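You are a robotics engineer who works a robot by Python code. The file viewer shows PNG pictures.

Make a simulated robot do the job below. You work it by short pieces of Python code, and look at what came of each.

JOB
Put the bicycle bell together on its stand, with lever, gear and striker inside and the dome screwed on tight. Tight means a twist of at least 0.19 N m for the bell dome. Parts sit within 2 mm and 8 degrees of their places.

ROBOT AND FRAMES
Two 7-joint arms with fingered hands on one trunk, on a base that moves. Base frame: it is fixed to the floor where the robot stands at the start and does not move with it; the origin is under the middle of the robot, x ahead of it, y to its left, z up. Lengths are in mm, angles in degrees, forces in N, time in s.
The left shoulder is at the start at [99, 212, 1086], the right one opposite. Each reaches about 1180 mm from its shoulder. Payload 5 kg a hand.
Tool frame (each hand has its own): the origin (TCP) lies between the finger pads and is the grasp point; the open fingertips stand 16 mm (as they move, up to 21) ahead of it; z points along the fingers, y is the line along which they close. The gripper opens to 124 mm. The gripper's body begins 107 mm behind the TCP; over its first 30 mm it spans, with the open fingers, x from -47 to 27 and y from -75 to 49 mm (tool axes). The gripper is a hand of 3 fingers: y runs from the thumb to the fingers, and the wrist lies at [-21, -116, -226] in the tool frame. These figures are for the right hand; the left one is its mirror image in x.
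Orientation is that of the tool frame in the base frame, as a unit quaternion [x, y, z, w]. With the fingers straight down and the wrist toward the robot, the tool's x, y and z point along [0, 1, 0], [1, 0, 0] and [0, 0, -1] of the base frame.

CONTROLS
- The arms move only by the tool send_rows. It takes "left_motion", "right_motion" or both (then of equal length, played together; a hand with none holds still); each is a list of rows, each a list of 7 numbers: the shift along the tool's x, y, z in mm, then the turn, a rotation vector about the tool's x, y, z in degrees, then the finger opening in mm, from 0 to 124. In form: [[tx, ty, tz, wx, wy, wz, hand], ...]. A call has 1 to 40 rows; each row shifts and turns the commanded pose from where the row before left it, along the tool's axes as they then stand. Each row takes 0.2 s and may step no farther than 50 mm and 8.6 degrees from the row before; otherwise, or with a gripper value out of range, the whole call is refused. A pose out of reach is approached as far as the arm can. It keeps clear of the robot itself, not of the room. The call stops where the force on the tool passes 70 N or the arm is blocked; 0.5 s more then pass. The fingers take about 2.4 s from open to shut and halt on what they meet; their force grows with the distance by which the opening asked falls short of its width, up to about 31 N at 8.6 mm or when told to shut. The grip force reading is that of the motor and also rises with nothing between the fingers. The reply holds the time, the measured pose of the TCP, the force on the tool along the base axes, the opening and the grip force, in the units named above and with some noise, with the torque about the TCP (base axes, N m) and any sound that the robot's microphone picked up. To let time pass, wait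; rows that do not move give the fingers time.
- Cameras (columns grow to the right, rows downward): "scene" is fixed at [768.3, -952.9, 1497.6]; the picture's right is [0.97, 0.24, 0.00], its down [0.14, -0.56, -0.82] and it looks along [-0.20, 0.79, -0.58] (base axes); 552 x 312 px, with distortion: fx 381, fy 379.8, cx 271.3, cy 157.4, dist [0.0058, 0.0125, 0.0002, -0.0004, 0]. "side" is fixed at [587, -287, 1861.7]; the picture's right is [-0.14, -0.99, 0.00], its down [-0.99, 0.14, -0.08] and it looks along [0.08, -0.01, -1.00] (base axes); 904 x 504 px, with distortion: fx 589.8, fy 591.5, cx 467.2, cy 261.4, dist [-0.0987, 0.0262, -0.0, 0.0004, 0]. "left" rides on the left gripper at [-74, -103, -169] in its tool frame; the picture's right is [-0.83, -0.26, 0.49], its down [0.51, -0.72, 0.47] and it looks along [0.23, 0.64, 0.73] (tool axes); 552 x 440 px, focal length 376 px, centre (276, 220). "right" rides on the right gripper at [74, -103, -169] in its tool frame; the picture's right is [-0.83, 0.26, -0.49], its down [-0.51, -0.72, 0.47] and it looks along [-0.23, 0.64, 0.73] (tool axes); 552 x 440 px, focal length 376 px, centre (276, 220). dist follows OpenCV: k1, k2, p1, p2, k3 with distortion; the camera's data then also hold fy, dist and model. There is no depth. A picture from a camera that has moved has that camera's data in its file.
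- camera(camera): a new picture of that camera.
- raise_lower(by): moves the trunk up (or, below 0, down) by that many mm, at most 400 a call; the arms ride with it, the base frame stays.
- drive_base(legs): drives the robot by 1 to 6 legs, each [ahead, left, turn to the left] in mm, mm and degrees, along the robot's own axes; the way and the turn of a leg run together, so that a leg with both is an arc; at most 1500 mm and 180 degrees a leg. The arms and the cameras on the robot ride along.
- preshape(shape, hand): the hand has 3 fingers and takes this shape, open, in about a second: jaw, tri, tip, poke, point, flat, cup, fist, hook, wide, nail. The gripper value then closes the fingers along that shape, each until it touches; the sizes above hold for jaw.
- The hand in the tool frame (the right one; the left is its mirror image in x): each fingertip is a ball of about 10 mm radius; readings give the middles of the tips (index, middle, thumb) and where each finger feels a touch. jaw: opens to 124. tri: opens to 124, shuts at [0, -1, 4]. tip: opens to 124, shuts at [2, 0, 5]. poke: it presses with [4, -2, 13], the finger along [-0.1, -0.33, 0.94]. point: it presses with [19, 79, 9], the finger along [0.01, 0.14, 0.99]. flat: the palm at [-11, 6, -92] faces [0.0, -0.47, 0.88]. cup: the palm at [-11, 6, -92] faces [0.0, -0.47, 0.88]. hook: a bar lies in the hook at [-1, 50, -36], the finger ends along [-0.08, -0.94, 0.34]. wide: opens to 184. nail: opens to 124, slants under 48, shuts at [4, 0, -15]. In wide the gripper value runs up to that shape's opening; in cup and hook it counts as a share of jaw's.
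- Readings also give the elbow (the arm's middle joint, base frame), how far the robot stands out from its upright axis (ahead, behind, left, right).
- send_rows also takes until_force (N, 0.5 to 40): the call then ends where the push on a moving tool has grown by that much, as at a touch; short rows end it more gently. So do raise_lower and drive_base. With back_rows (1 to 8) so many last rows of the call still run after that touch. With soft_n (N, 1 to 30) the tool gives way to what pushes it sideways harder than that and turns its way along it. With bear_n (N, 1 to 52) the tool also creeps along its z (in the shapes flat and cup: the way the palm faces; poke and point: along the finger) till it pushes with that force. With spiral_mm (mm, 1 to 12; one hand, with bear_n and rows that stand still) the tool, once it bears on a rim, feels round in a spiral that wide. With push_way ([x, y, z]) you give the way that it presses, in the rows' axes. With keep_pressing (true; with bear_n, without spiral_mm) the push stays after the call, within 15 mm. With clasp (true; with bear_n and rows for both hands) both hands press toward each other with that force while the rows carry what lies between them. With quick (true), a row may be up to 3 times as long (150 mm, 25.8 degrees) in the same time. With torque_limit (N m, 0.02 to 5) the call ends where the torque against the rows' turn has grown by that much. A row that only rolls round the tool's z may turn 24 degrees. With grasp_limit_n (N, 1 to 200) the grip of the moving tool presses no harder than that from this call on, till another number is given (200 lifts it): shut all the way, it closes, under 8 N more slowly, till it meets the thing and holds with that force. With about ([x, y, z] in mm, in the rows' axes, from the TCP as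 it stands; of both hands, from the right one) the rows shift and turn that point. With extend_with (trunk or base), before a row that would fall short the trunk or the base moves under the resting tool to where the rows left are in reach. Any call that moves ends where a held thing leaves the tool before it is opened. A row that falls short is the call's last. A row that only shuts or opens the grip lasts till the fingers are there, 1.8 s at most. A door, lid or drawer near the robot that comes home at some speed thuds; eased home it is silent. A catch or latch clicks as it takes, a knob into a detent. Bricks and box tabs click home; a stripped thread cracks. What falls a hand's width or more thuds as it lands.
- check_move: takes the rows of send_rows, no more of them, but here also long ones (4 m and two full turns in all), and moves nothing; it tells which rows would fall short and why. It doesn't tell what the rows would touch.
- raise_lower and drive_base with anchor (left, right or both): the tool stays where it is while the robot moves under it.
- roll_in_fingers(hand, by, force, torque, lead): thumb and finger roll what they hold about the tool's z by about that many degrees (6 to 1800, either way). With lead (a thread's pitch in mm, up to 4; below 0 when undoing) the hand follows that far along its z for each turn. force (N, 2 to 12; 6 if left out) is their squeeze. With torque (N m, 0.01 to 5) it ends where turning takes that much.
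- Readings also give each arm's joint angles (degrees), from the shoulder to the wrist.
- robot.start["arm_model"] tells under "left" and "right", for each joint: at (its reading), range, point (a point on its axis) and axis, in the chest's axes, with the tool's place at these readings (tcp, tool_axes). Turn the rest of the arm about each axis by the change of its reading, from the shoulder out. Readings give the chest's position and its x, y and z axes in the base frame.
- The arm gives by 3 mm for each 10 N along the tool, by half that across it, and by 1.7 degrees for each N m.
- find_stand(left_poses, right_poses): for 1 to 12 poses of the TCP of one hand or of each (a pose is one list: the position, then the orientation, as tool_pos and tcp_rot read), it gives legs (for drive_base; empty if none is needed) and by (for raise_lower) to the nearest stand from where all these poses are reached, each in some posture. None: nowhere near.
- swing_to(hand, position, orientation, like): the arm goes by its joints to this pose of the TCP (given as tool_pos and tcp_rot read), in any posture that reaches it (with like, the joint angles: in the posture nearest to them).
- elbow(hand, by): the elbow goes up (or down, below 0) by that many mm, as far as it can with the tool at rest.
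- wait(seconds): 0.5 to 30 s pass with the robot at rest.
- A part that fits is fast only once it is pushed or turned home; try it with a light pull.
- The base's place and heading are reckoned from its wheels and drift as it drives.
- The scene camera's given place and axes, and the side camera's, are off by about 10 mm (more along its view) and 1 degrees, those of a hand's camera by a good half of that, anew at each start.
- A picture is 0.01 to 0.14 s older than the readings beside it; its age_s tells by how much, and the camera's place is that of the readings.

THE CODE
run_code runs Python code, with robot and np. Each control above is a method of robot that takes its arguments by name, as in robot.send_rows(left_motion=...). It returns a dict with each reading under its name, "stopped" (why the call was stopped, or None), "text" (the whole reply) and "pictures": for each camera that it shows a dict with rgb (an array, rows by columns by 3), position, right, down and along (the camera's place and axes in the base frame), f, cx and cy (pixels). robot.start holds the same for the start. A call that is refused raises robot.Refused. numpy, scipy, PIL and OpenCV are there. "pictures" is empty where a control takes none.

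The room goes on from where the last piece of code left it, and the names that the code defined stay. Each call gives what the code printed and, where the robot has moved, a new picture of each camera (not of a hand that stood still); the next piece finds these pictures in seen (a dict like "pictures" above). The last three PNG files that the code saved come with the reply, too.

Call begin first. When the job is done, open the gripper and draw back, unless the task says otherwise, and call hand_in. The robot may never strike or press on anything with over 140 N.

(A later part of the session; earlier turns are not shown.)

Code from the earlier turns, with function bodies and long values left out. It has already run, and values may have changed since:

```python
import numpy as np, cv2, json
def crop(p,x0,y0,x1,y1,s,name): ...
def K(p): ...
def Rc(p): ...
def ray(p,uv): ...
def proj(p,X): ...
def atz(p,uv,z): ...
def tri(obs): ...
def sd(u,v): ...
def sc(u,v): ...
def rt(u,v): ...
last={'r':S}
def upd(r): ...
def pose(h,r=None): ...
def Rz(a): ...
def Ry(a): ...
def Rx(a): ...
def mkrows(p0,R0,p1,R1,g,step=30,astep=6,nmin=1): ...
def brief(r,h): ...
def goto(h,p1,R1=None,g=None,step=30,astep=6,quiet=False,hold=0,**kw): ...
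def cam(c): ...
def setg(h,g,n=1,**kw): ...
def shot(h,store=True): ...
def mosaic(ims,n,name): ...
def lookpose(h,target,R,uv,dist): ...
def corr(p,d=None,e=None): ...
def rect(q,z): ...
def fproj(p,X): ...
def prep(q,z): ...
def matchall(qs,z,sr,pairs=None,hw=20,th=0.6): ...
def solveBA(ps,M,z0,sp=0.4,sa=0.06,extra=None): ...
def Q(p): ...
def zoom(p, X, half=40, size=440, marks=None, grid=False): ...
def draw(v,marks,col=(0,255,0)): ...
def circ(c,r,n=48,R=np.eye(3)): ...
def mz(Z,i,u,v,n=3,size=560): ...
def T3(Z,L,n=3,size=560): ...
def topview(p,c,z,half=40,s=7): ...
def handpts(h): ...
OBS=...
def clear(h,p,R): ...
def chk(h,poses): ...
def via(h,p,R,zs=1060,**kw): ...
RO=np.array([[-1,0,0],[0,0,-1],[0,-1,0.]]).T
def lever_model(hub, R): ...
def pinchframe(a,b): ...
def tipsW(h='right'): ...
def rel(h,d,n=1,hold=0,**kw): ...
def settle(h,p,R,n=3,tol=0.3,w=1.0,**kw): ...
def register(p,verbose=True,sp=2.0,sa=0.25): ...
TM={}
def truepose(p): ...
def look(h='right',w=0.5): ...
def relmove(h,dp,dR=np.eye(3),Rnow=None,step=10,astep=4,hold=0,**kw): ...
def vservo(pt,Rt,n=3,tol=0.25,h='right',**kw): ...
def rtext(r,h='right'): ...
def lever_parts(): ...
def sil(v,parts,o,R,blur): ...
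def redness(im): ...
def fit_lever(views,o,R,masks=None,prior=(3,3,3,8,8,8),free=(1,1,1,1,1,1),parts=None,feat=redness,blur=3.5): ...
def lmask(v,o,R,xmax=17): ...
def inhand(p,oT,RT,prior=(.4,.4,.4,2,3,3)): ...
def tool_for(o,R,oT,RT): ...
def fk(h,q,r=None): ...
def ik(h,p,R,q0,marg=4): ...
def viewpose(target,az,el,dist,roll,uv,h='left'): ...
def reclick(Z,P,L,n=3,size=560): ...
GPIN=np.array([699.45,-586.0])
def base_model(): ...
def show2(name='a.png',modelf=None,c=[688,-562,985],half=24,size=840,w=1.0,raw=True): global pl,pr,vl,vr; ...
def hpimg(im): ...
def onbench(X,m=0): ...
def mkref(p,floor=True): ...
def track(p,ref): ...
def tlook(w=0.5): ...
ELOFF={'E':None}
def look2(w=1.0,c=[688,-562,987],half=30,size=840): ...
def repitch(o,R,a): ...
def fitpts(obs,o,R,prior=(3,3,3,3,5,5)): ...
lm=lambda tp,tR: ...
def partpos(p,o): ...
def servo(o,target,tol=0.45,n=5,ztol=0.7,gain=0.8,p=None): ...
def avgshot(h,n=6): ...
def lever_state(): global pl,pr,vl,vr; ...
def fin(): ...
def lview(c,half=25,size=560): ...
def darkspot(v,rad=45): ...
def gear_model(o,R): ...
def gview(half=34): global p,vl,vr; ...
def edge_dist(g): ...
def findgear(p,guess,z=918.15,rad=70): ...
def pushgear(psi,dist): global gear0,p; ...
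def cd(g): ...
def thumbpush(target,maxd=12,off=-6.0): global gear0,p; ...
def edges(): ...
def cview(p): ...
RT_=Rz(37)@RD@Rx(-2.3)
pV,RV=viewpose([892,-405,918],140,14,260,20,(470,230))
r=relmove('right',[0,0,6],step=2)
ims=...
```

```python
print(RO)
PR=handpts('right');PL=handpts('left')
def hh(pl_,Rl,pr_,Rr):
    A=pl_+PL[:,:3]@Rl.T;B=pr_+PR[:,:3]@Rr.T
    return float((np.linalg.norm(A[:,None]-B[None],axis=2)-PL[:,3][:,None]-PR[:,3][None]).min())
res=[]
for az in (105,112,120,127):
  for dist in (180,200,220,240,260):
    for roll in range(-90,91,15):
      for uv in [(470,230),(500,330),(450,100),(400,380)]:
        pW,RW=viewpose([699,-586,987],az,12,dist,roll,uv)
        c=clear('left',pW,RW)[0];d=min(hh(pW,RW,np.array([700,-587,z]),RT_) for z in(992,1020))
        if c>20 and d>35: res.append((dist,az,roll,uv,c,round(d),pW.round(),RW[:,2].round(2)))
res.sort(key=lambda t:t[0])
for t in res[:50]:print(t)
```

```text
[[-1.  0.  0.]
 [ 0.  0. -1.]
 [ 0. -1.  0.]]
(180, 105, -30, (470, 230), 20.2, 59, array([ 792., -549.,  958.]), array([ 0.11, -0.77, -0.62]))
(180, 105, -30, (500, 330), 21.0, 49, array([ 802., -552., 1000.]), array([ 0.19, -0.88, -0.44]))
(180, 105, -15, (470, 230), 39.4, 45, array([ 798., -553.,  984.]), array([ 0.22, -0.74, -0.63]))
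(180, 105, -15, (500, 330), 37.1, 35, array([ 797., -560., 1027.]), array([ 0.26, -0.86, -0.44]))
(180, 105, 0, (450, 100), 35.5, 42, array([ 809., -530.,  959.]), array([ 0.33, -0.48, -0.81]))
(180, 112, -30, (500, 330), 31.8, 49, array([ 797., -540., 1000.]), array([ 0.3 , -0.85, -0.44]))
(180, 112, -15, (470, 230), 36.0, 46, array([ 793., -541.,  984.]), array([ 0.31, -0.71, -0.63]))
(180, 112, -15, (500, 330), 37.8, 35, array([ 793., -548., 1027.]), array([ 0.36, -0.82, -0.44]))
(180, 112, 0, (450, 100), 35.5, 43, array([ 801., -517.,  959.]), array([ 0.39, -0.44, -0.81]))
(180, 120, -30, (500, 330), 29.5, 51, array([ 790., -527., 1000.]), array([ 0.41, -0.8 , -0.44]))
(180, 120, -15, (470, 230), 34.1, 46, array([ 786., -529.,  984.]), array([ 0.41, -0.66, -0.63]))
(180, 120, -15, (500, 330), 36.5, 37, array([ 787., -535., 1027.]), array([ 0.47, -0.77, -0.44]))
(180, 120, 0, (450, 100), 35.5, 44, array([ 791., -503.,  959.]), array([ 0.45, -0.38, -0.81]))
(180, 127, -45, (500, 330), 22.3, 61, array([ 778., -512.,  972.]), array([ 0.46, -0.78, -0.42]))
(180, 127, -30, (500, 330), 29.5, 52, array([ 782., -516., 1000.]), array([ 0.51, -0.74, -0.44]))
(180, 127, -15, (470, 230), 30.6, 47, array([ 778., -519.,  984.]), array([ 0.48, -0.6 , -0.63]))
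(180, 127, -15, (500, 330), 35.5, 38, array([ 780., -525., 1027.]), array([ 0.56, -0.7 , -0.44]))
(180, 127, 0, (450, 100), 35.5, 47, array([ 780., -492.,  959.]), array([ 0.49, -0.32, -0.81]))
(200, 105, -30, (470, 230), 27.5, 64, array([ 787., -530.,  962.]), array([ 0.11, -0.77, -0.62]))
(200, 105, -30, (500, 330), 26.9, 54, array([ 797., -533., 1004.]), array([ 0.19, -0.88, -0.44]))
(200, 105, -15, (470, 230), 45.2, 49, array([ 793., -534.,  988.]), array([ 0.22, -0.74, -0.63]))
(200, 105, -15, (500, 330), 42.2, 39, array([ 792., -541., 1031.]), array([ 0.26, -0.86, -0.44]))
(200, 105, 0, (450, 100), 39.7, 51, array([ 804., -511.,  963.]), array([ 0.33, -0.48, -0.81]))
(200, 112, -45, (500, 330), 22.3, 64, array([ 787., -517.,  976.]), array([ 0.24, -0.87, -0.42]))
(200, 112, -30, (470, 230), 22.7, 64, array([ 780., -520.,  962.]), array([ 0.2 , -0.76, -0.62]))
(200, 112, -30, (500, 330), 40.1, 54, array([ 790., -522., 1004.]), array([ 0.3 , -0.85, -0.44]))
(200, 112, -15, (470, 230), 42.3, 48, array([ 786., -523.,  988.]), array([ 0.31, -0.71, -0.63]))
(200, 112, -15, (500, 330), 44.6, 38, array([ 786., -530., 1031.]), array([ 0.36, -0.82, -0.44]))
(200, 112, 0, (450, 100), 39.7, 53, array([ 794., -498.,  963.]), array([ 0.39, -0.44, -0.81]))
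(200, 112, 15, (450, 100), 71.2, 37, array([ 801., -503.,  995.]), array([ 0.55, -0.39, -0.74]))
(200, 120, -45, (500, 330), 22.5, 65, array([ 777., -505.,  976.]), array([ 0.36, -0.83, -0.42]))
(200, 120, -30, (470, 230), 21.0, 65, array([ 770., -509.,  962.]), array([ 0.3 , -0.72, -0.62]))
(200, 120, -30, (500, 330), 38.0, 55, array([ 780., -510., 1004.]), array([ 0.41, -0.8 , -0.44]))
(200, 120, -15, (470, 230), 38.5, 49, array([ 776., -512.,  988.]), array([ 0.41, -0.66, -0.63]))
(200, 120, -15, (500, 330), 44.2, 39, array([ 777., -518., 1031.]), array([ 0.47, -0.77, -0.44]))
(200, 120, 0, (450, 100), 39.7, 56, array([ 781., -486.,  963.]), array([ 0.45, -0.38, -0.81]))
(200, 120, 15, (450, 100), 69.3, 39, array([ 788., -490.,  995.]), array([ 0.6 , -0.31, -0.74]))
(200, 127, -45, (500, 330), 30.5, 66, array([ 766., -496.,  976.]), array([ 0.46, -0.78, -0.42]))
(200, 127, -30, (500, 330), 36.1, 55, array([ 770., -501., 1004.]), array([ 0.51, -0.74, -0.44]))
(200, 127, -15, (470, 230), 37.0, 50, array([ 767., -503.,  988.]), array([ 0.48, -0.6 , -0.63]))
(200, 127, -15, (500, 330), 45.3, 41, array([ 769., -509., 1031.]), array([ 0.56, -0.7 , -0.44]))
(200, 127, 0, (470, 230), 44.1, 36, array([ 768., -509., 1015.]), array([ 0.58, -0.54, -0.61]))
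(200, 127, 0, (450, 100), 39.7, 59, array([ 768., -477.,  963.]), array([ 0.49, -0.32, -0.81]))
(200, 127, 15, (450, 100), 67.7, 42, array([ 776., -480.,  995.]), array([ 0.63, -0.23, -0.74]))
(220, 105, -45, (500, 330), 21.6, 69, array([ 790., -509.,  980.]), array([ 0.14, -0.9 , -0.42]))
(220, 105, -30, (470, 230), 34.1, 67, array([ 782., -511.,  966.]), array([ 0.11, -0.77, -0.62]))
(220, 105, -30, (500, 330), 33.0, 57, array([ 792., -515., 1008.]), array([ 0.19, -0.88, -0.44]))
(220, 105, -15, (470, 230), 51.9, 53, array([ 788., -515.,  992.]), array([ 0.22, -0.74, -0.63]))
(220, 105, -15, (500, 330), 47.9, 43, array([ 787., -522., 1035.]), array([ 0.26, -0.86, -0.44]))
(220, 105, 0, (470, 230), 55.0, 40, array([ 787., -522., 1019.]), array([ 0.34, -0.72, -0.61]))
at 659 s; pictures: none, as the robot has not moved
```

```python
r=goto('right',[893,-408,1035],RT_,step=15)
if not r['stopped']: r=goto('right',[700,-593,1035],RT_,step=25)
pW,RW=viewpose([699,-586,987],112,12,200,-15,(470,230))
print(chk('left',[(np.array([870,-320,1040]),RV),(pW+[10,50,30],RW),(pW,RW)]))
print(rtext(last['r']))
p=look('right',0.5);print(p['T'][0])
v=zoom(p,[699,-578,983],45,800);draw(v,base_model(),(255,255,0));mosaic([v['rgb'],v['raw']],2,'a.png')
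```

```text
right t 661.5 pos [ 892.3 -407.5 1030.7] z [ 0.03  0.02 -1.  ] yaw 37.0 F [-0.1, -0.1, 0.0] T [0.02, 0.02, -0.01] w 10.9 gf 4.4 stop None
right t 664.2 pos [ 700.2 -593.4 1040.5] z [ 0.03  0.02 -1.  ] yaw 37.0 F [0.3, -0.3, -1.0] T [0.05, -0.01, 0.02] w 11.6 gf 3.9 stop None
every row is in reach
left fingertips at the last pose, as now bent (base frame): [[793.0, -537.0, 997.0], [776.0, -476.0, 1019.0], [779.0, -520.0, 974.0]]
t: 664.2
right_tool_pos: [700.2, -593.4, 1040.5]
right_tcp_rot: [0.446, 0.895, 0.015, 0.009]
right_wrist_force: [0.3, -0.3, -1.0]
right_wrist_torque: [0.05, -0.01, 0.02]
right_grip_width: 11.6
right_grip_force: 3.9
right_shape: tip
right_fingertips: [[2.7, 16.1, 5.7], [-13.1, -4.6, -67.2], [2.0, -18.6, 3.3]]
right_touch: [[2.2, 8.9, 6.1], -, [1.6, -10.0, 4.5]]
right_joint angles: [-5.9, 99.2, 56.9, 86.0, 117.3, -71.7, -34.0]
right_elbow: [183.1, -679.8, 1149.5]
right joints allow a turn about the tool's z of: [220.0, -120.0]
None
[ 699.83 -594.07 1040.82]
at 665 s; pictures: scene, right, side, a.png
```

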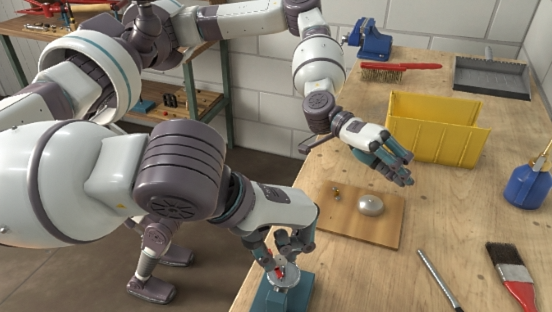

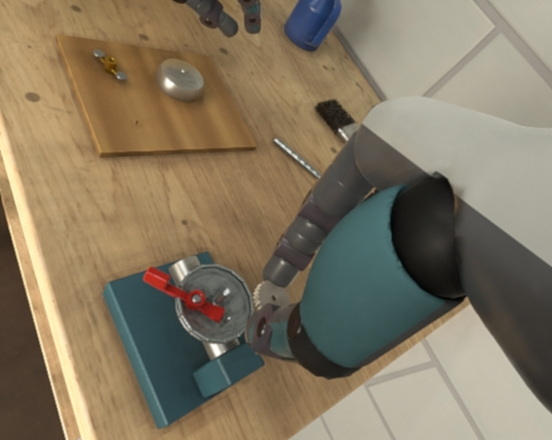

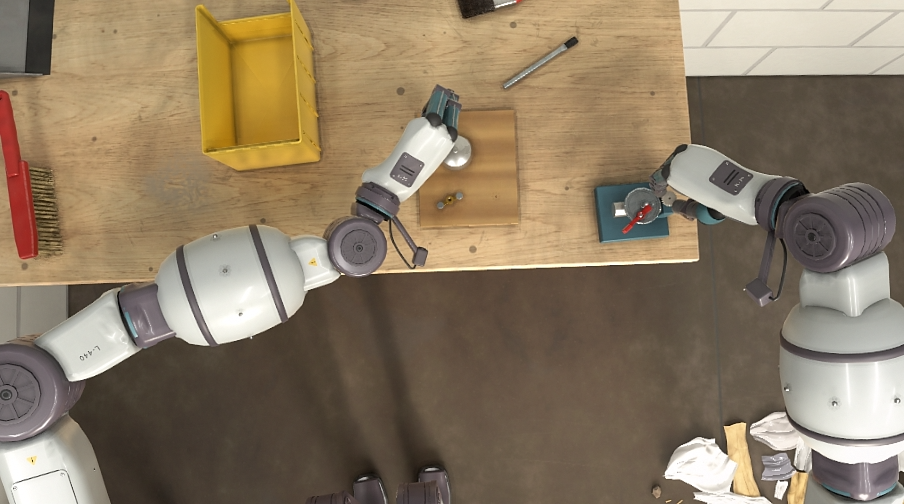

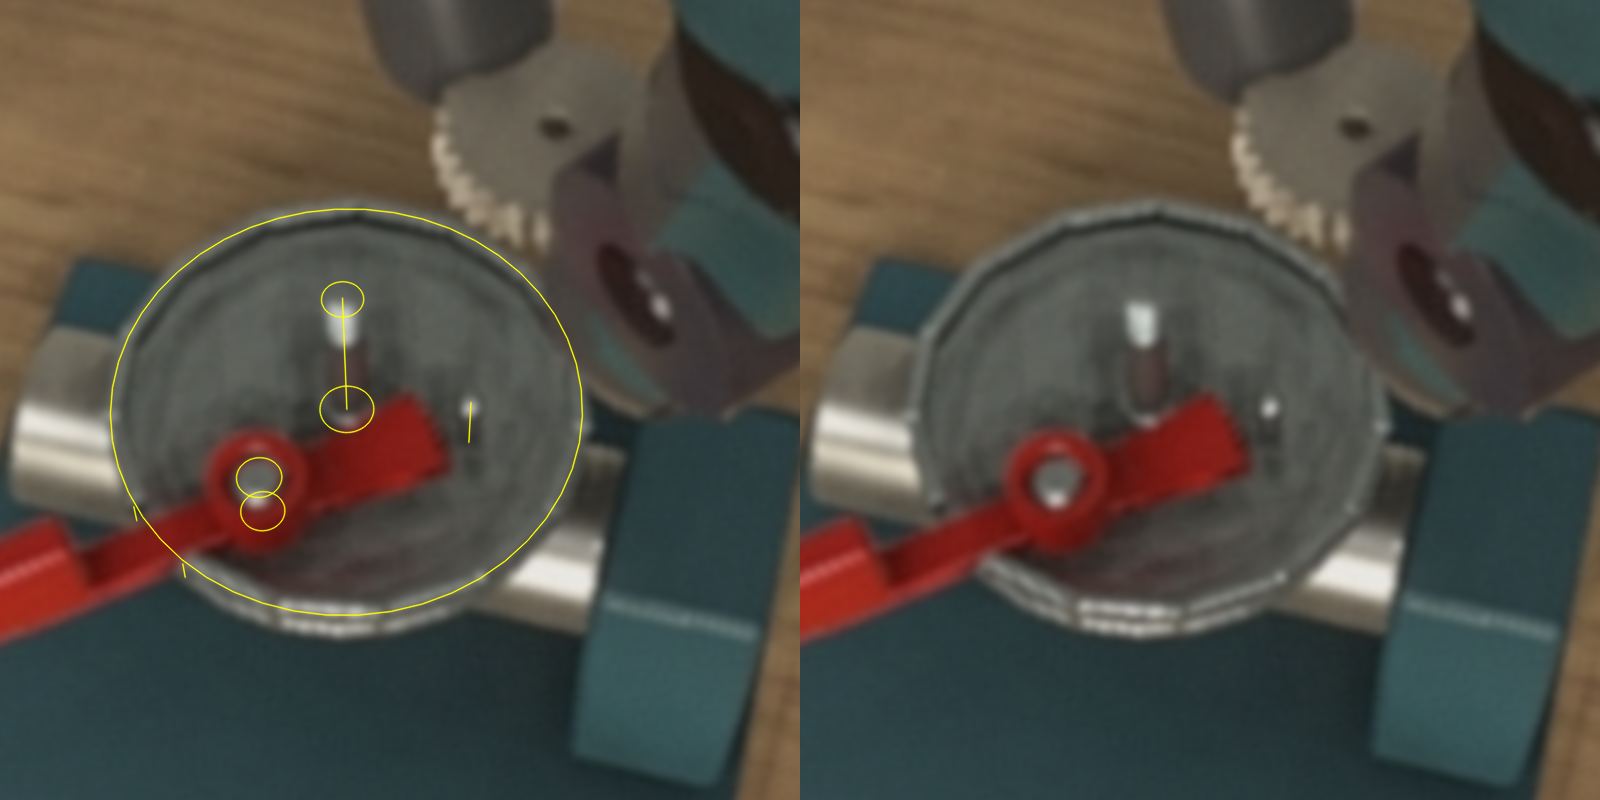

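```python
r=goto('left',[870,-320,1040],RV)
if not r['stopped']: r=goto('left',pW+[10,50,30],RW,step=35,astep=7)
if not r['stopped']: r=goto('left',pW,RW,step=15)
r=goto('right',[700,-591,1006],RT_,step=8)
pl=look('left',1.0); print(pl['E']); ELOFF['E']=pl['E']
p=look('right',0.5); print(p['T'][0],p['E']); tp,tR=p['T']
og=np.array([2.2,-0.8,2.7])
c=tp+tR@og
cc=[699.5,-586,992]
vr=zoom(p,cc,24,800);vl=zoom(pl,cc,24,800)
for v in(vr,vl):draw(v,gear_model(c,np.eye(3)));draw(v,base_model(),(255,255,0))
mosaic([vl['rgb'],vr['rgb'],vl['raw'],vr['raw']],2,'a.png')
```

```text
left t 665.9 pos [ 872.5 -318.9 1040.5] z [ 0.78 -0.28 -0.56] yaw -61.4 F [0.0, -0.1, 0.2] T [0.0, 0.0, -0.02] w 8.7 gf 0.1 stop None
left t 667.5 pos [ 794.3 -472.2 1016.6] z [ 0.31 -0.71 -0.64] yaw -41.5 F [-0.7, 0.0, 0.6] T [0.02, 0.01, 0.05] w 8.7 gf 0.0 stop None
left t 668.9 pos [ 784.3 -525.9  989.2] z [ 0.32 -0.71 -0.63] yaw -41.3 F [-0.3, 0.1, -0.2] T [-0.01, 0.0, 0.05] w 8.7 gf 0.1 stop None
right t 670.3 pos [ 700.8 -590.  1004.4] z [ 0.03  0.02 -1.  ] yaw 37.0 F [-0.9, 0.6, 0.1] T [-0.01, -0.02, 0.02] w 11.6 gf 4.2 stop None
[-0.98  0.01  0.81 -0.08  0.09 -0.03]
[ 700.06 -589.62 1004.77] [-0.74 -0.13 -0.05 -0.   -0.04 -0.08]
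at 672 s; pictures: scene, right, left, side, a.png
```

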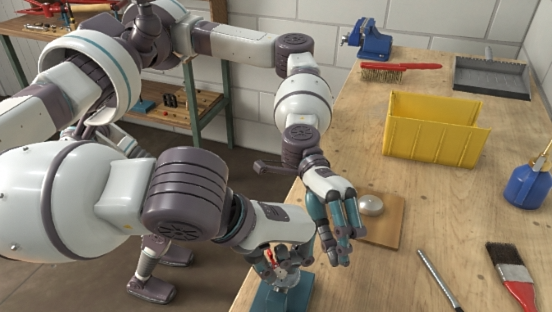

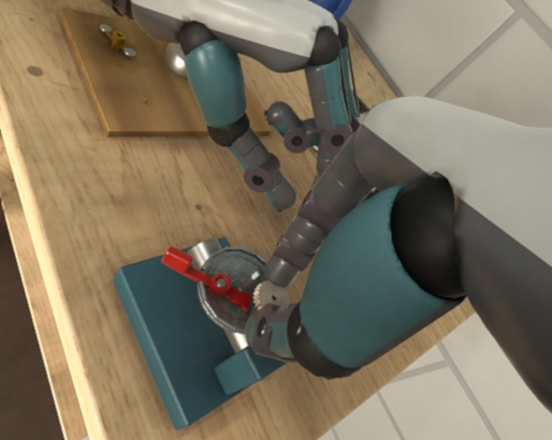

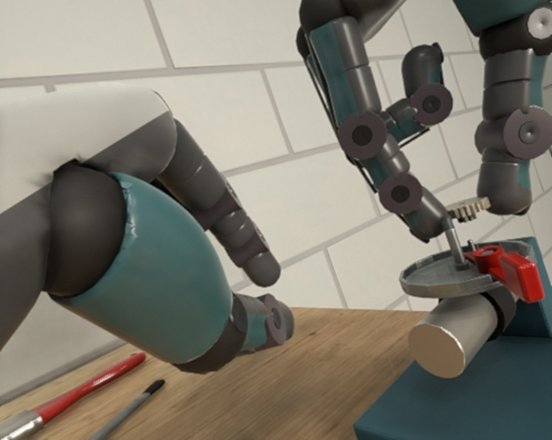

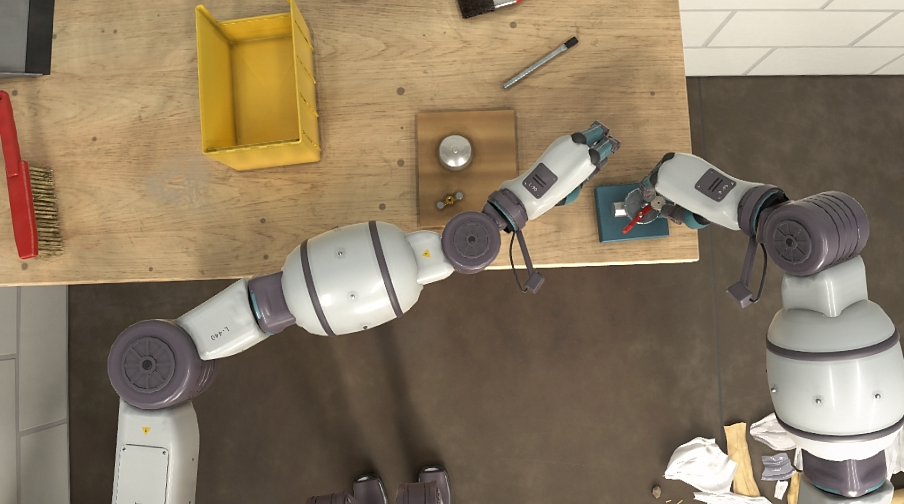

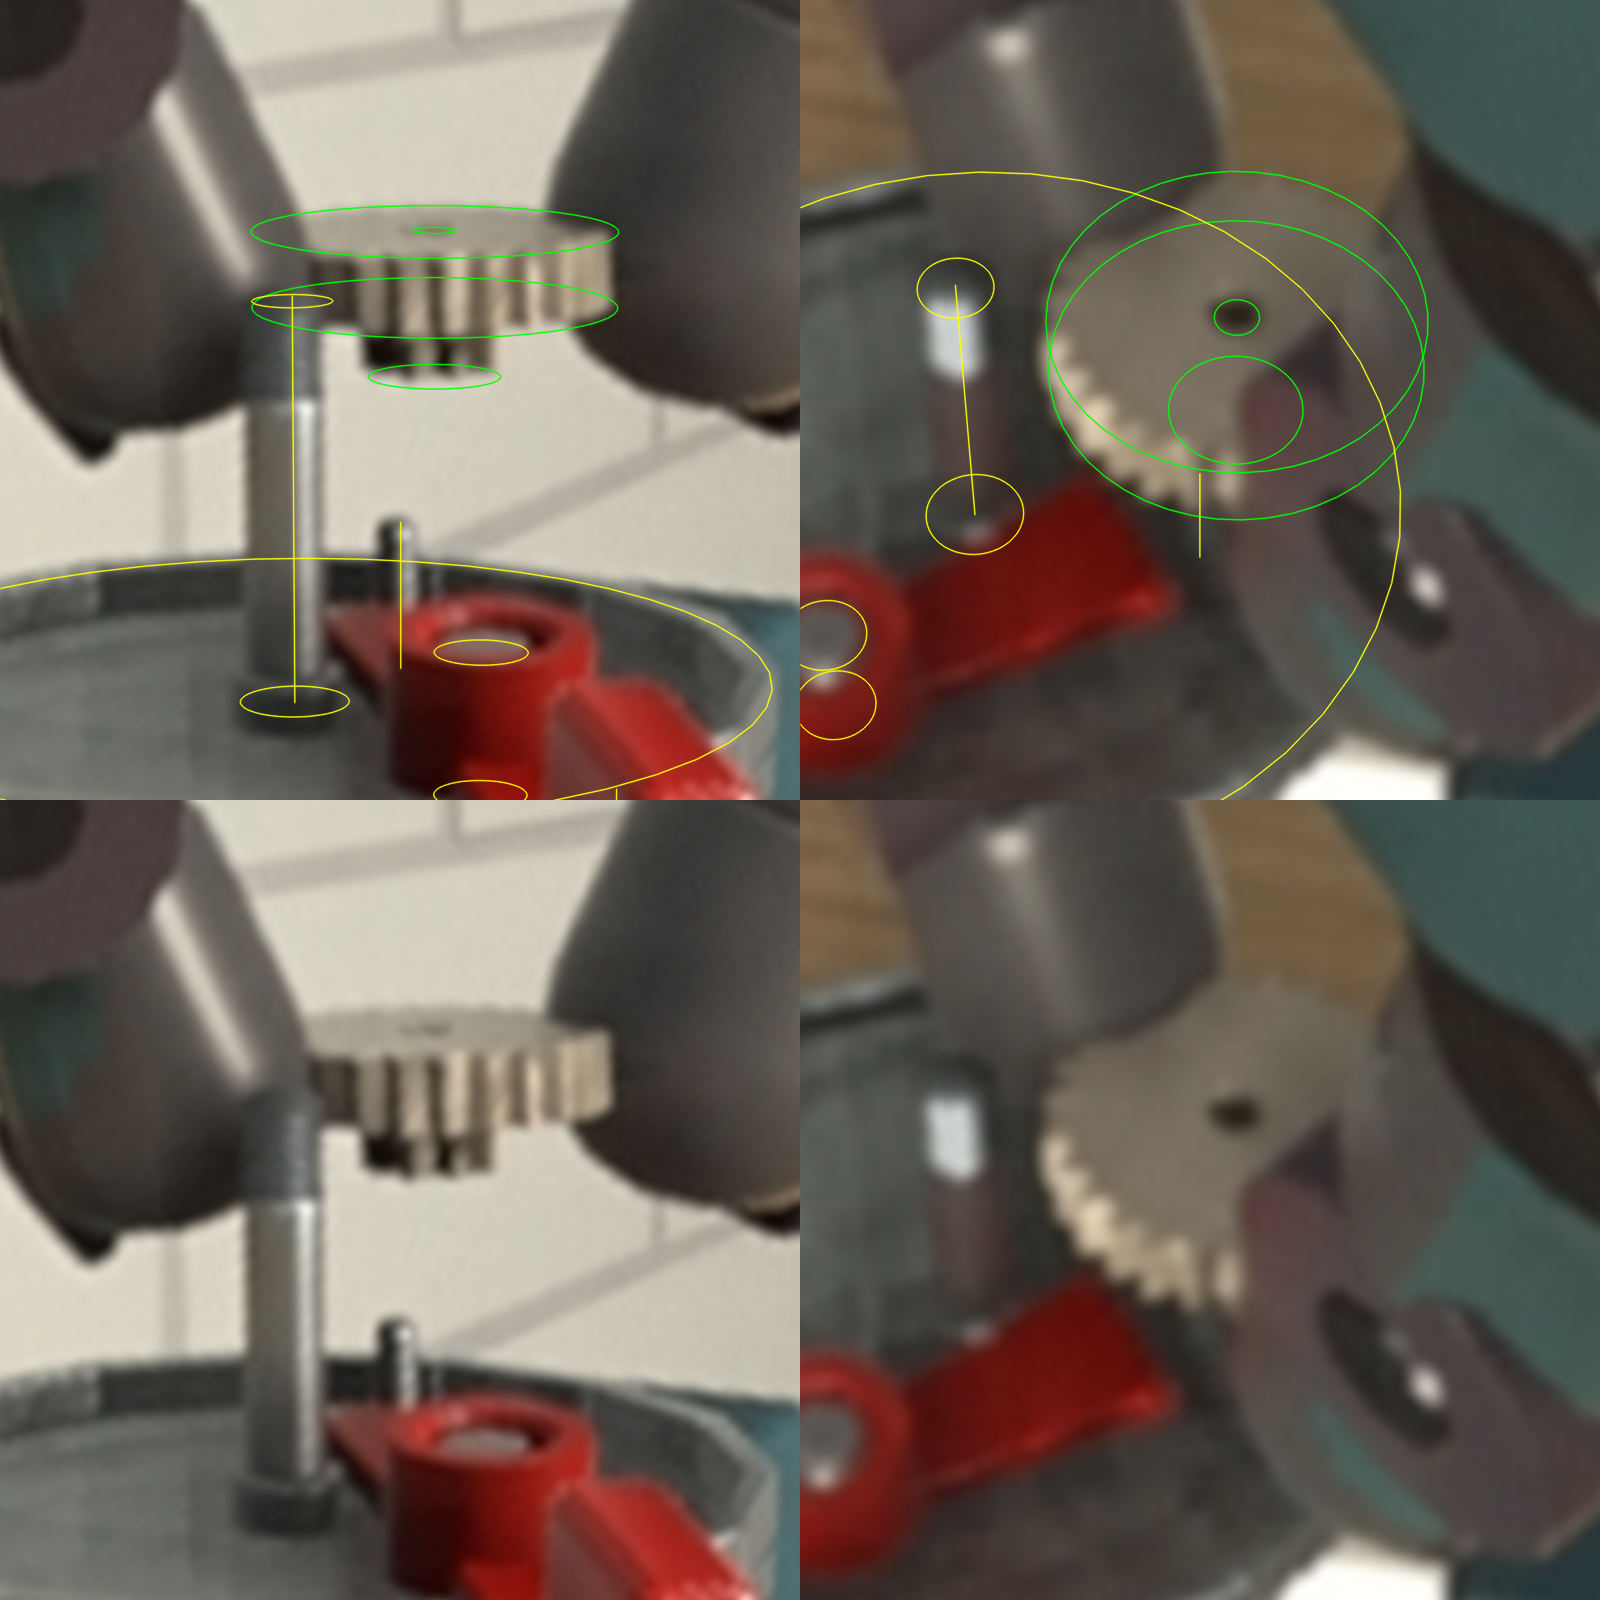

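```python
print(GPIN,c)
def gmeas(w=1.0,show=True,cc=[699.5,-586,987],half=16):
    global p,pl,vr,vl,gpos
    p=look('right',w);tp,tR=p['T'];c=tp+tR@og
    v=zoom(p,c,20,700);uv=darkspot(v,45);gpos=atz(v,uv,c[2])
    print('t',last['r']['t'],'tcp',tp,'gear',gpos,'in tool',tR.T@(gpos-tp),'err',np.array(GPIN[:2])-gpos[:2],'bottom-pin %.2f'%(gpos[2]-8.9-984.5),'F',last['r']['right_mean force'],'w',p['w'])
    if show:
        pl=shot('left',False);pl['E']=ELOFF['E']
        vr=zoom(p,[cc[0],cc[1],gpos[2]],half+4,800);vl=zoom(pl,cc,half,800)
        for v in(vr,vl):draw(v,gear_model(gpos,np.eye(3)));draw(v,base_model(),(255,255,0))
        mosaic([vl['rgb'],vr['rgb'],vl['raw'],vr['raw']],2,'a.png')
    return gpos
g=gmeas(0.5,False)
T1=np.array([GPIN[0],GPIN[1]-0.3,996.0])
r=relmove('right',T1-g,Rnow=p['T'][1],step=1.5);print(r['stopped'])
g=gmeas()
```

```text
[ 699.45 -586.  ] [ 698.19 -588.29 1002.03]
t 672.4 tcp [ 700.08 -589.73 1004.8 ] gear [ 698.38 -588.3  1002.06] in tool [ 2.17 -0.6   2.71] err [1.07 2.3 ] bottom-pin 8.66 F [0.22, -0.2, 0.02] w 11.6
None
t 674.8 tcp [ 700.82 -587.51  999.1 ] gear [ 698.67 -585.97  996.36] in tool [ 2.54 -0.89  2.7 ] err [ 0.78 -0.03] bottom-pin 2.96 F [0.16, 0.35, -0.06] w 12.3
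at 675 s; pictures: scene, right, side, a.png
```

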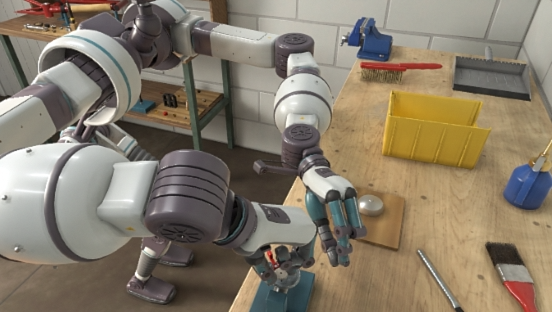

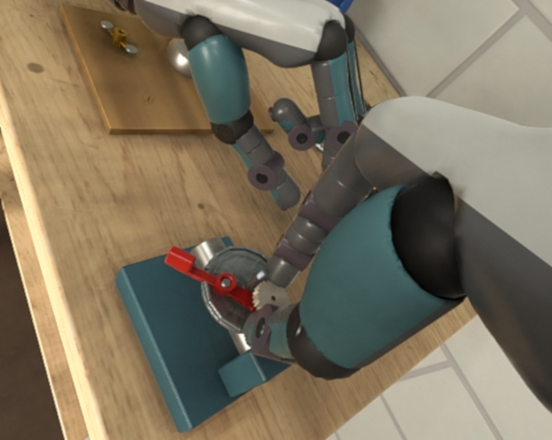

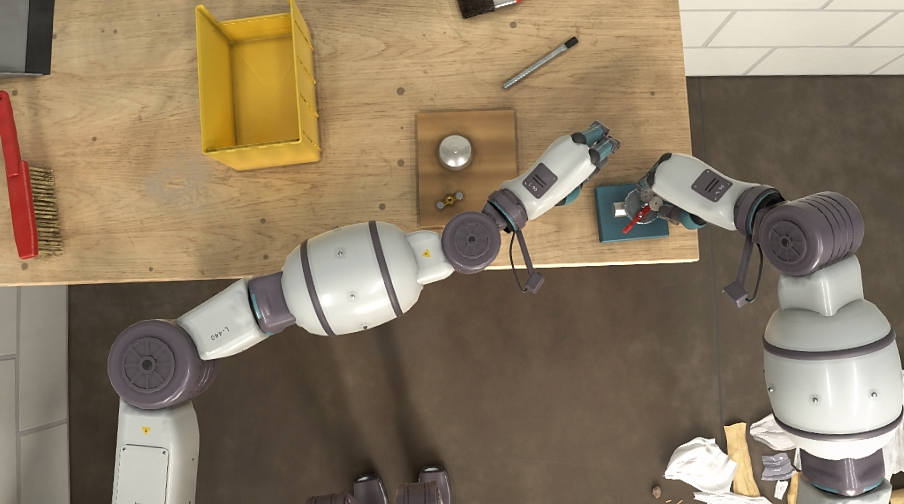

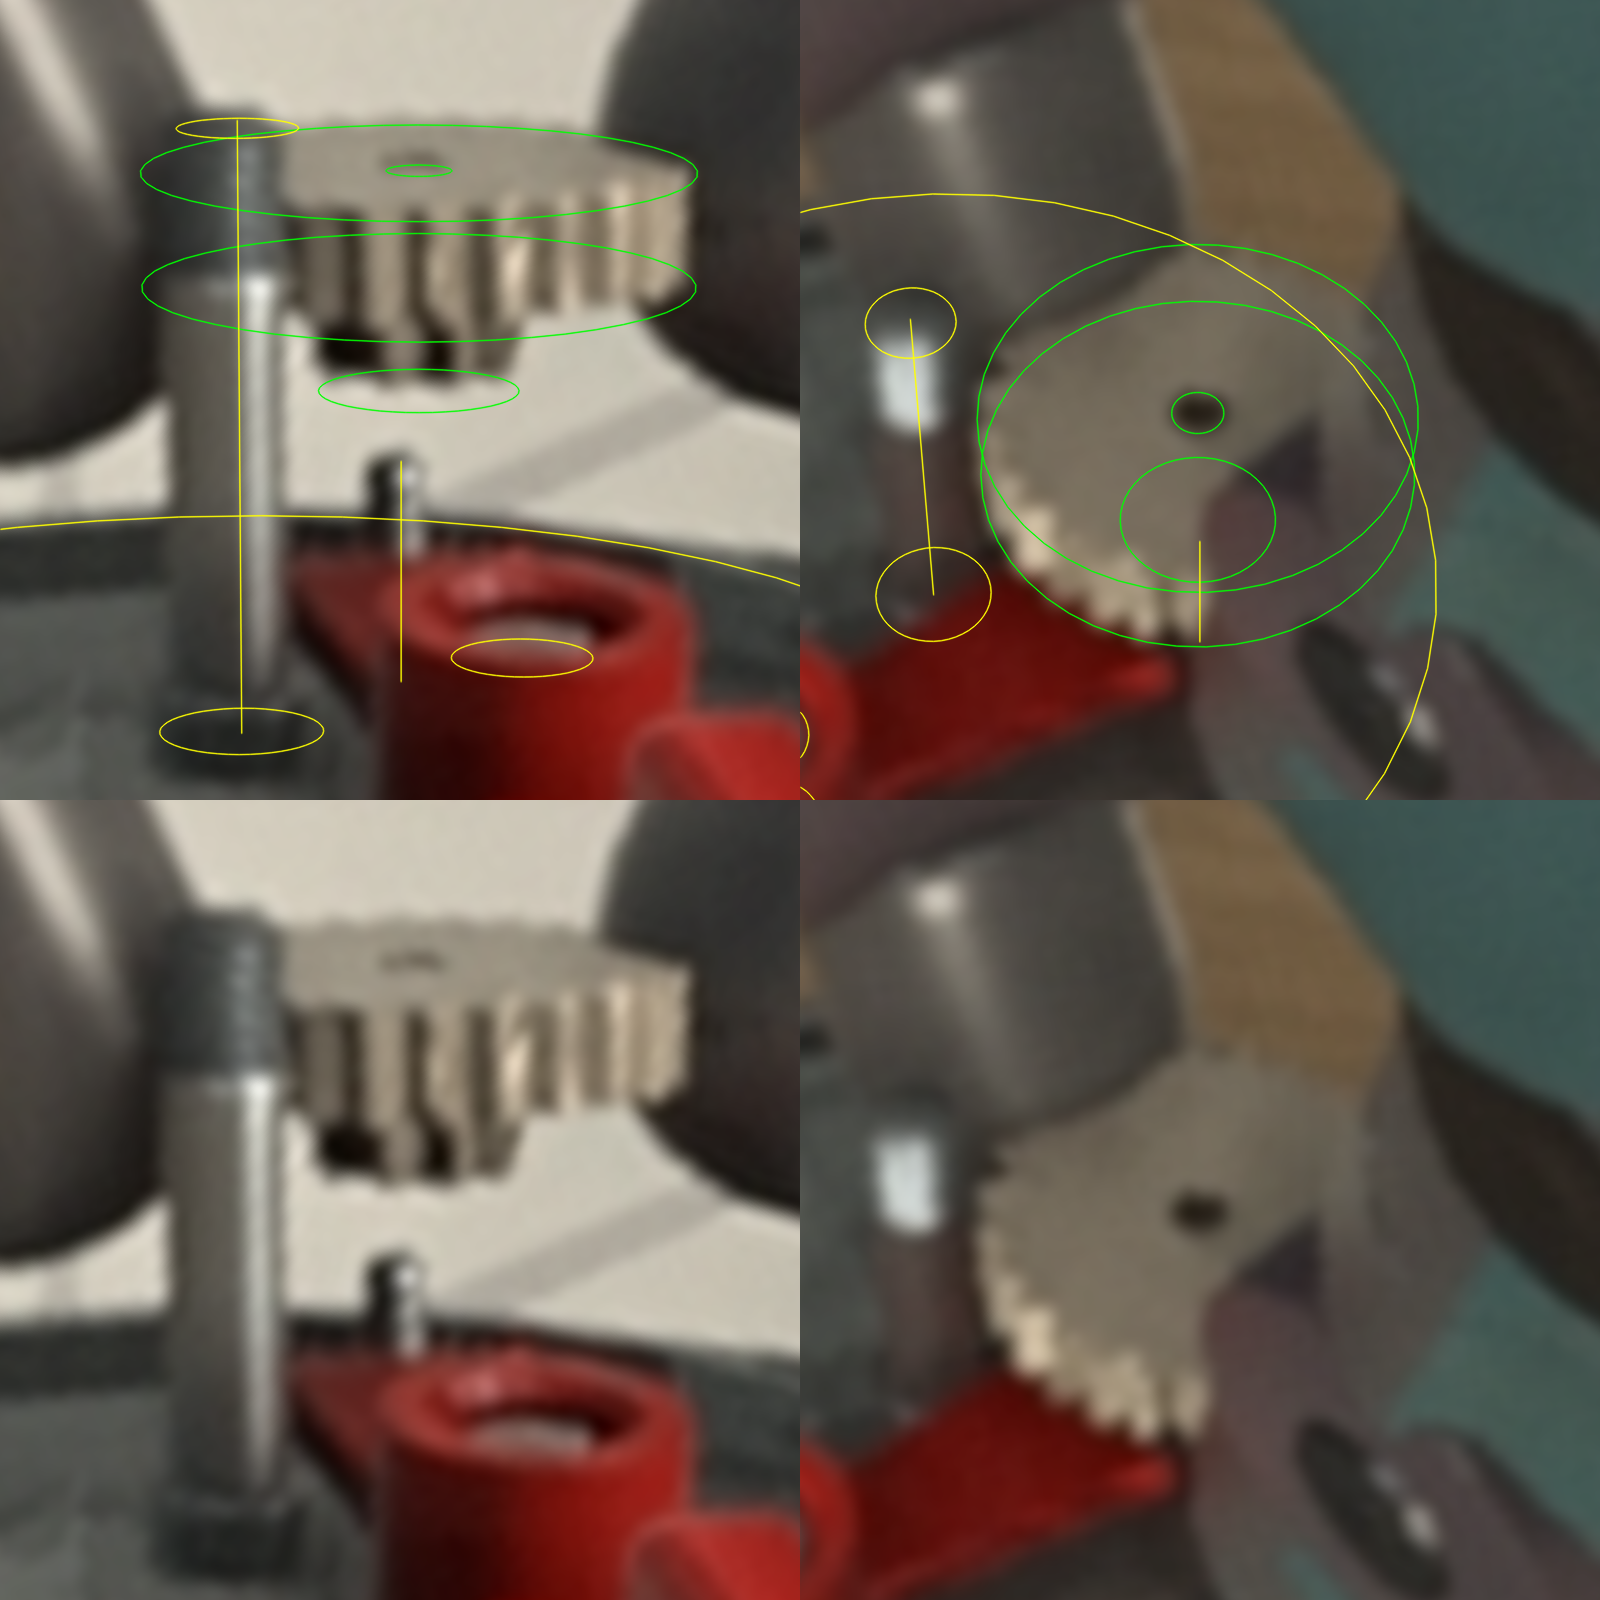

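```python
T1=np.array([GPIN[0],GPIN[1]-0.1,994.3])
for i in range(5):
    d=T1-g
    if np.linalg.norm(d[:2])<0.33 and abs(d[2])<0.7: break
    m=d*(0.85 if np.linalg.norm(d)<1.5 else 1)
    if abs(d[2])<0.4:m[2]=0
    r=relmove('right',m,Rnow=p['T'][1],step=1)
    if r['stopped']:print(r['stopped']);break
    g=gmeas(1.0,False)
g=gmeas(0.5)
```

```text
t 677.1 tcp [ 700.85 -587.81  997.39] gear [ 698.7  -586.33  994.66] in tool [ 2.48 -0.94  2.69] err [0.75 0.33] bottom-pin 1.26 F [-0.42, 0.0, -0.34] w 12.3
t 678.6 tcp [ 702.13 -587.45  997.4 ] gear [ 699.94 -585.95  994.66] in tool [ 2.52 -0.95  2.69] err [-0.49 -0.05] bottom-pin 1.26 F [0.22, 0.17, -0.18] w 12.3
t 679.9 tcp [ 702.13 -587.35  997.23] gear [ 699.97 -585.83  994.5 ] in tool [ 2.51 -0.92  2.69] err [-0.52 -0.17] bottom-pin 1.10 F [-0.14, -0.02, 0.32] w 12.3
t 681.4 tcp [ 701.15 -587.66  997.44] gear [ 698.99 -586.17  994.71] in tool [ 2.49 -0.94  2.69] err [0.46 0.17] bottom-pin 1.31 F [-0.31, 0.24, 0.02] w 12.3
t 683.0 tcp [ 702.35 -588.34  997.38] gear [ 700.19 -586.82  994.65] in tool [ 2.52 -0.91  2.69] err [-0.74  0.82] bottom-pin 1.25 F [-0.11, 0.34, 0.06] w 12.3
t 683.5 tcp [ 702.35 -588.48  997.43] gear [ 700.21 -586.96  994.7 ] in tool [ 2.51 -0.91  2.7 ] err [-0.76  0.96] bottom-pin 1.30 F [0.14, -0.41, 0.03] w 12.3
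at 684 s; pictures: scene, side, a.png
```

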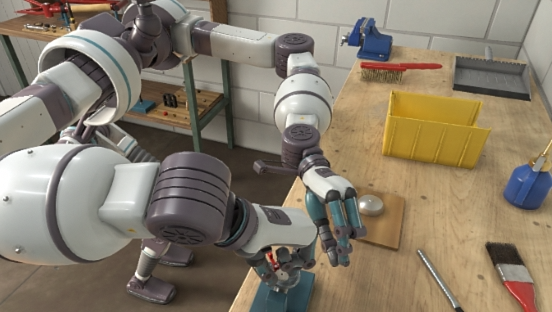

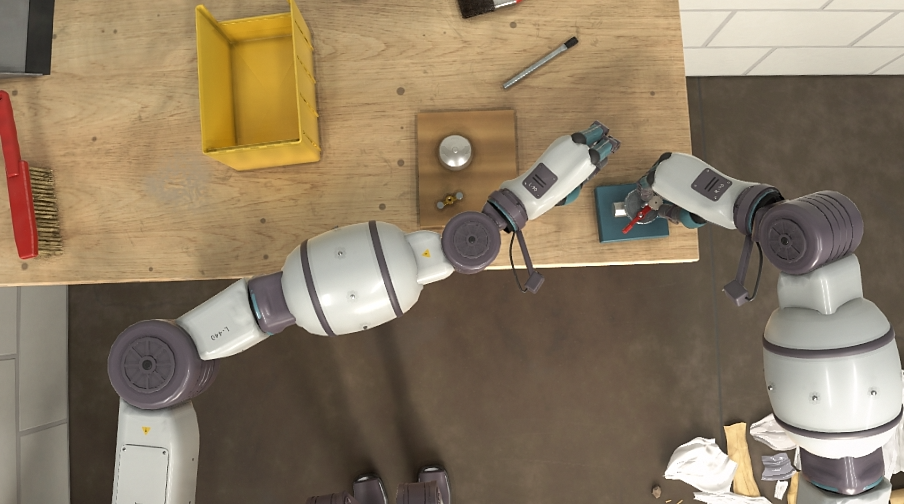

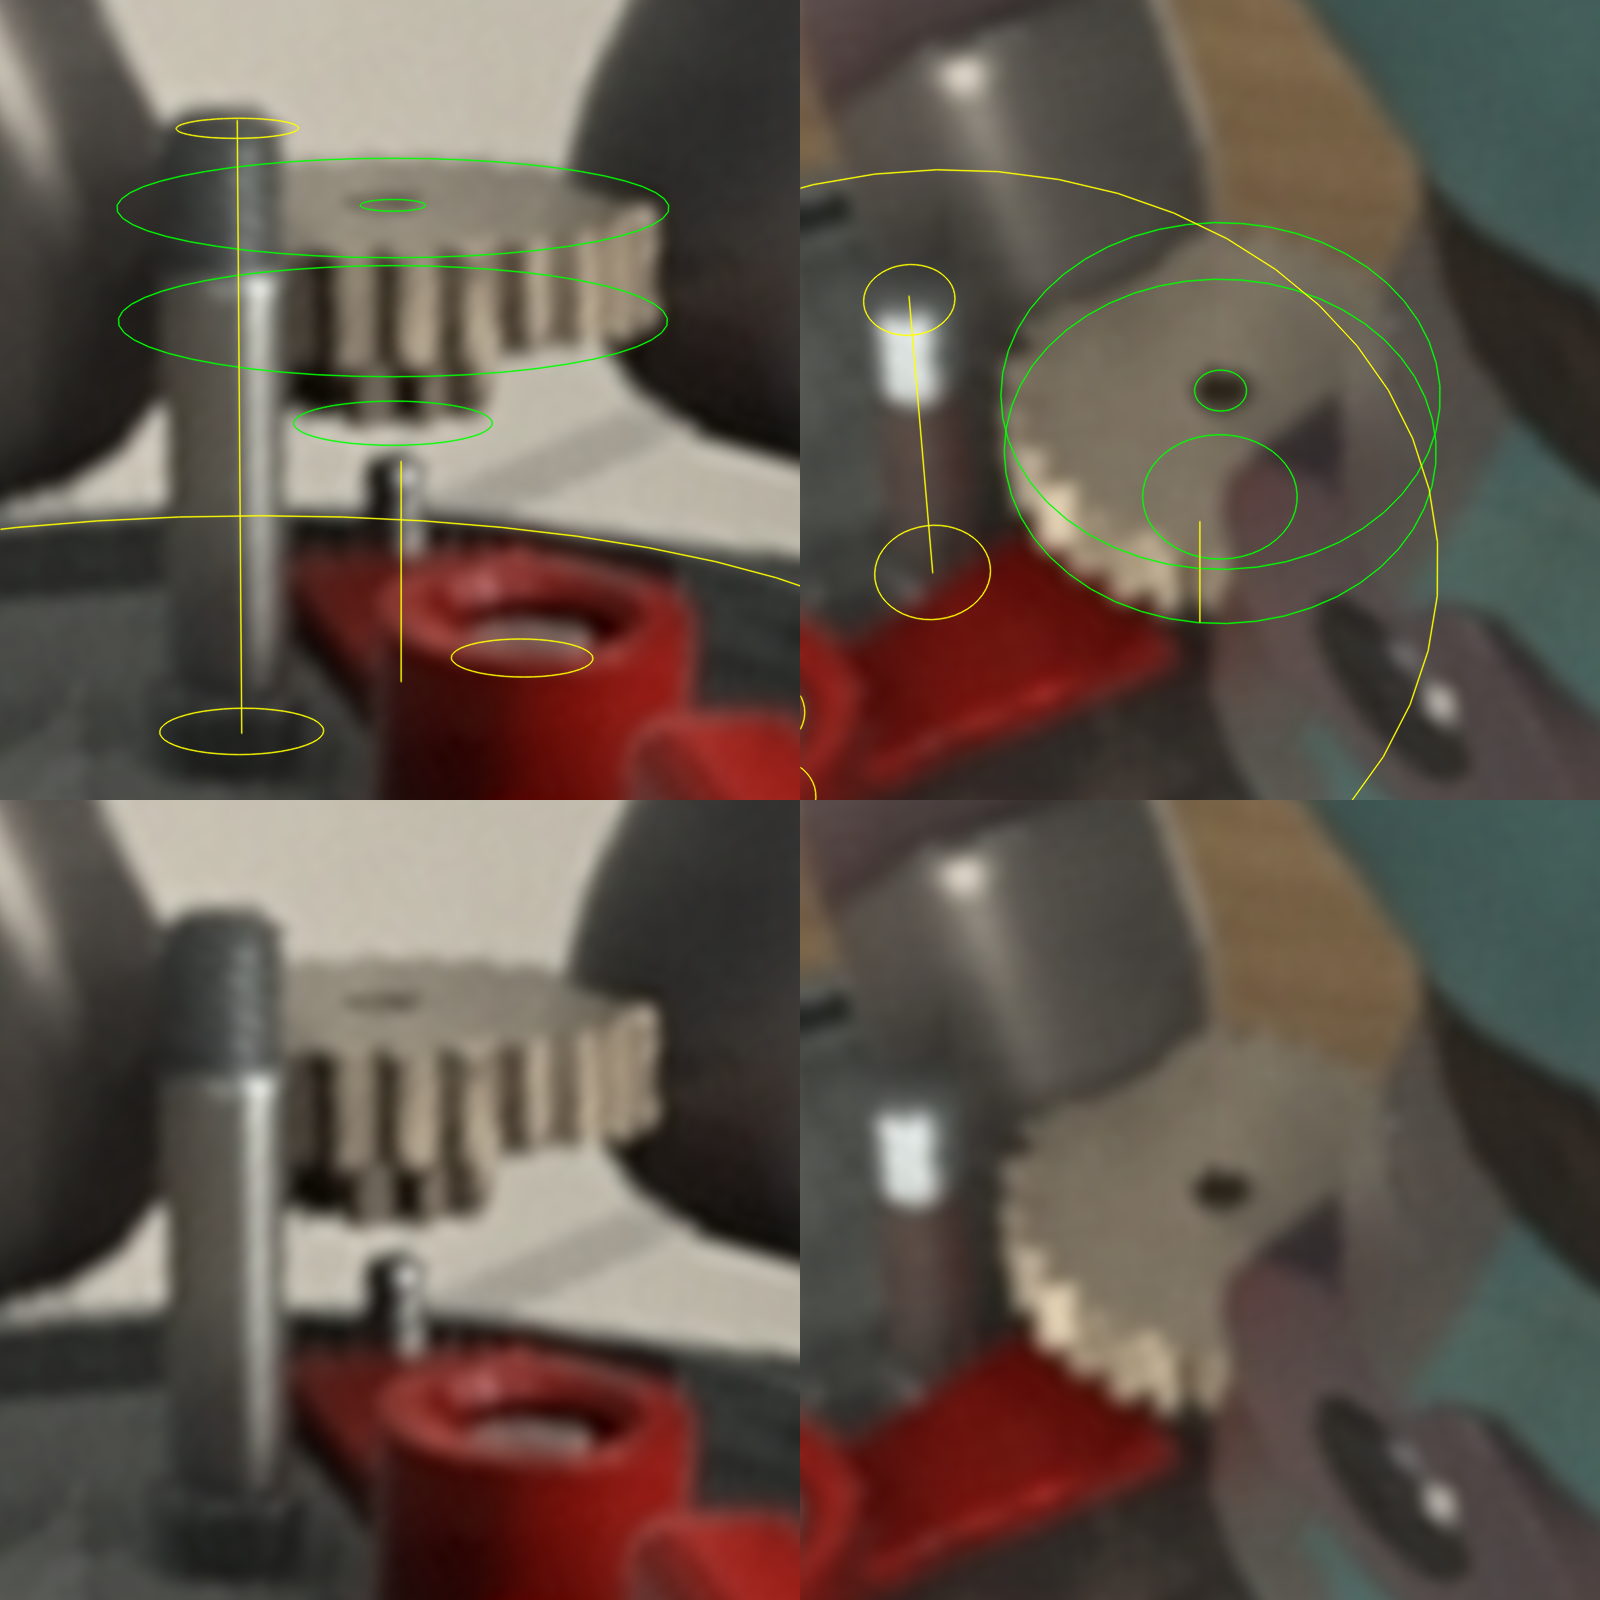

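```python
T1=np.array([GPIN[0],GPIN[1]-0.1,993.7])
for i in range(8):
    d=T1-g
    if np.linalg.norm(d[:2])<0.38 and d[2]>-0.7: break
    m=d*0.65
    if d[2]>-0.3:m[2]=0
    r=relmove('right',m,Rnow=p['T'][1],step=1)
    if r['stopped']:print(r['stopped']);break
    g=gmeas(1.0,False)
g=gmeas(0.5)
```

```text
t 685.5 tcp [ 702.34 -588.37  996.43] gear [ 700.18 -586.87  993.69] in tool [ 2.51 -0.94  2.69] err [-0.73  0.87] bottom-pin 0.29 F [-0.24, 0.14, -0.02] w 12.3
t 687.0 tcp [ 701.15 -587.72  996.4 ] gear [ 699.32 -586.36  993.66] in tool [ 2.2  -0.75  2.7 ] err [0.13 0.36] bottom-pin 0.26 F [-0.01, 0.12, -0.43] w 12.4
t 687.5 tcp [ 701.17 -587.74  996.4 ] gear [ 699.34 -586.39  993.67] in tool [ 2.18 -0.76  2.7 ] err [0.11 0.39] bottom-pin 0.27 F [0.1, -0.11, 0.19] w 12.4
at 688 s; pictures: scene, side, a.png
```

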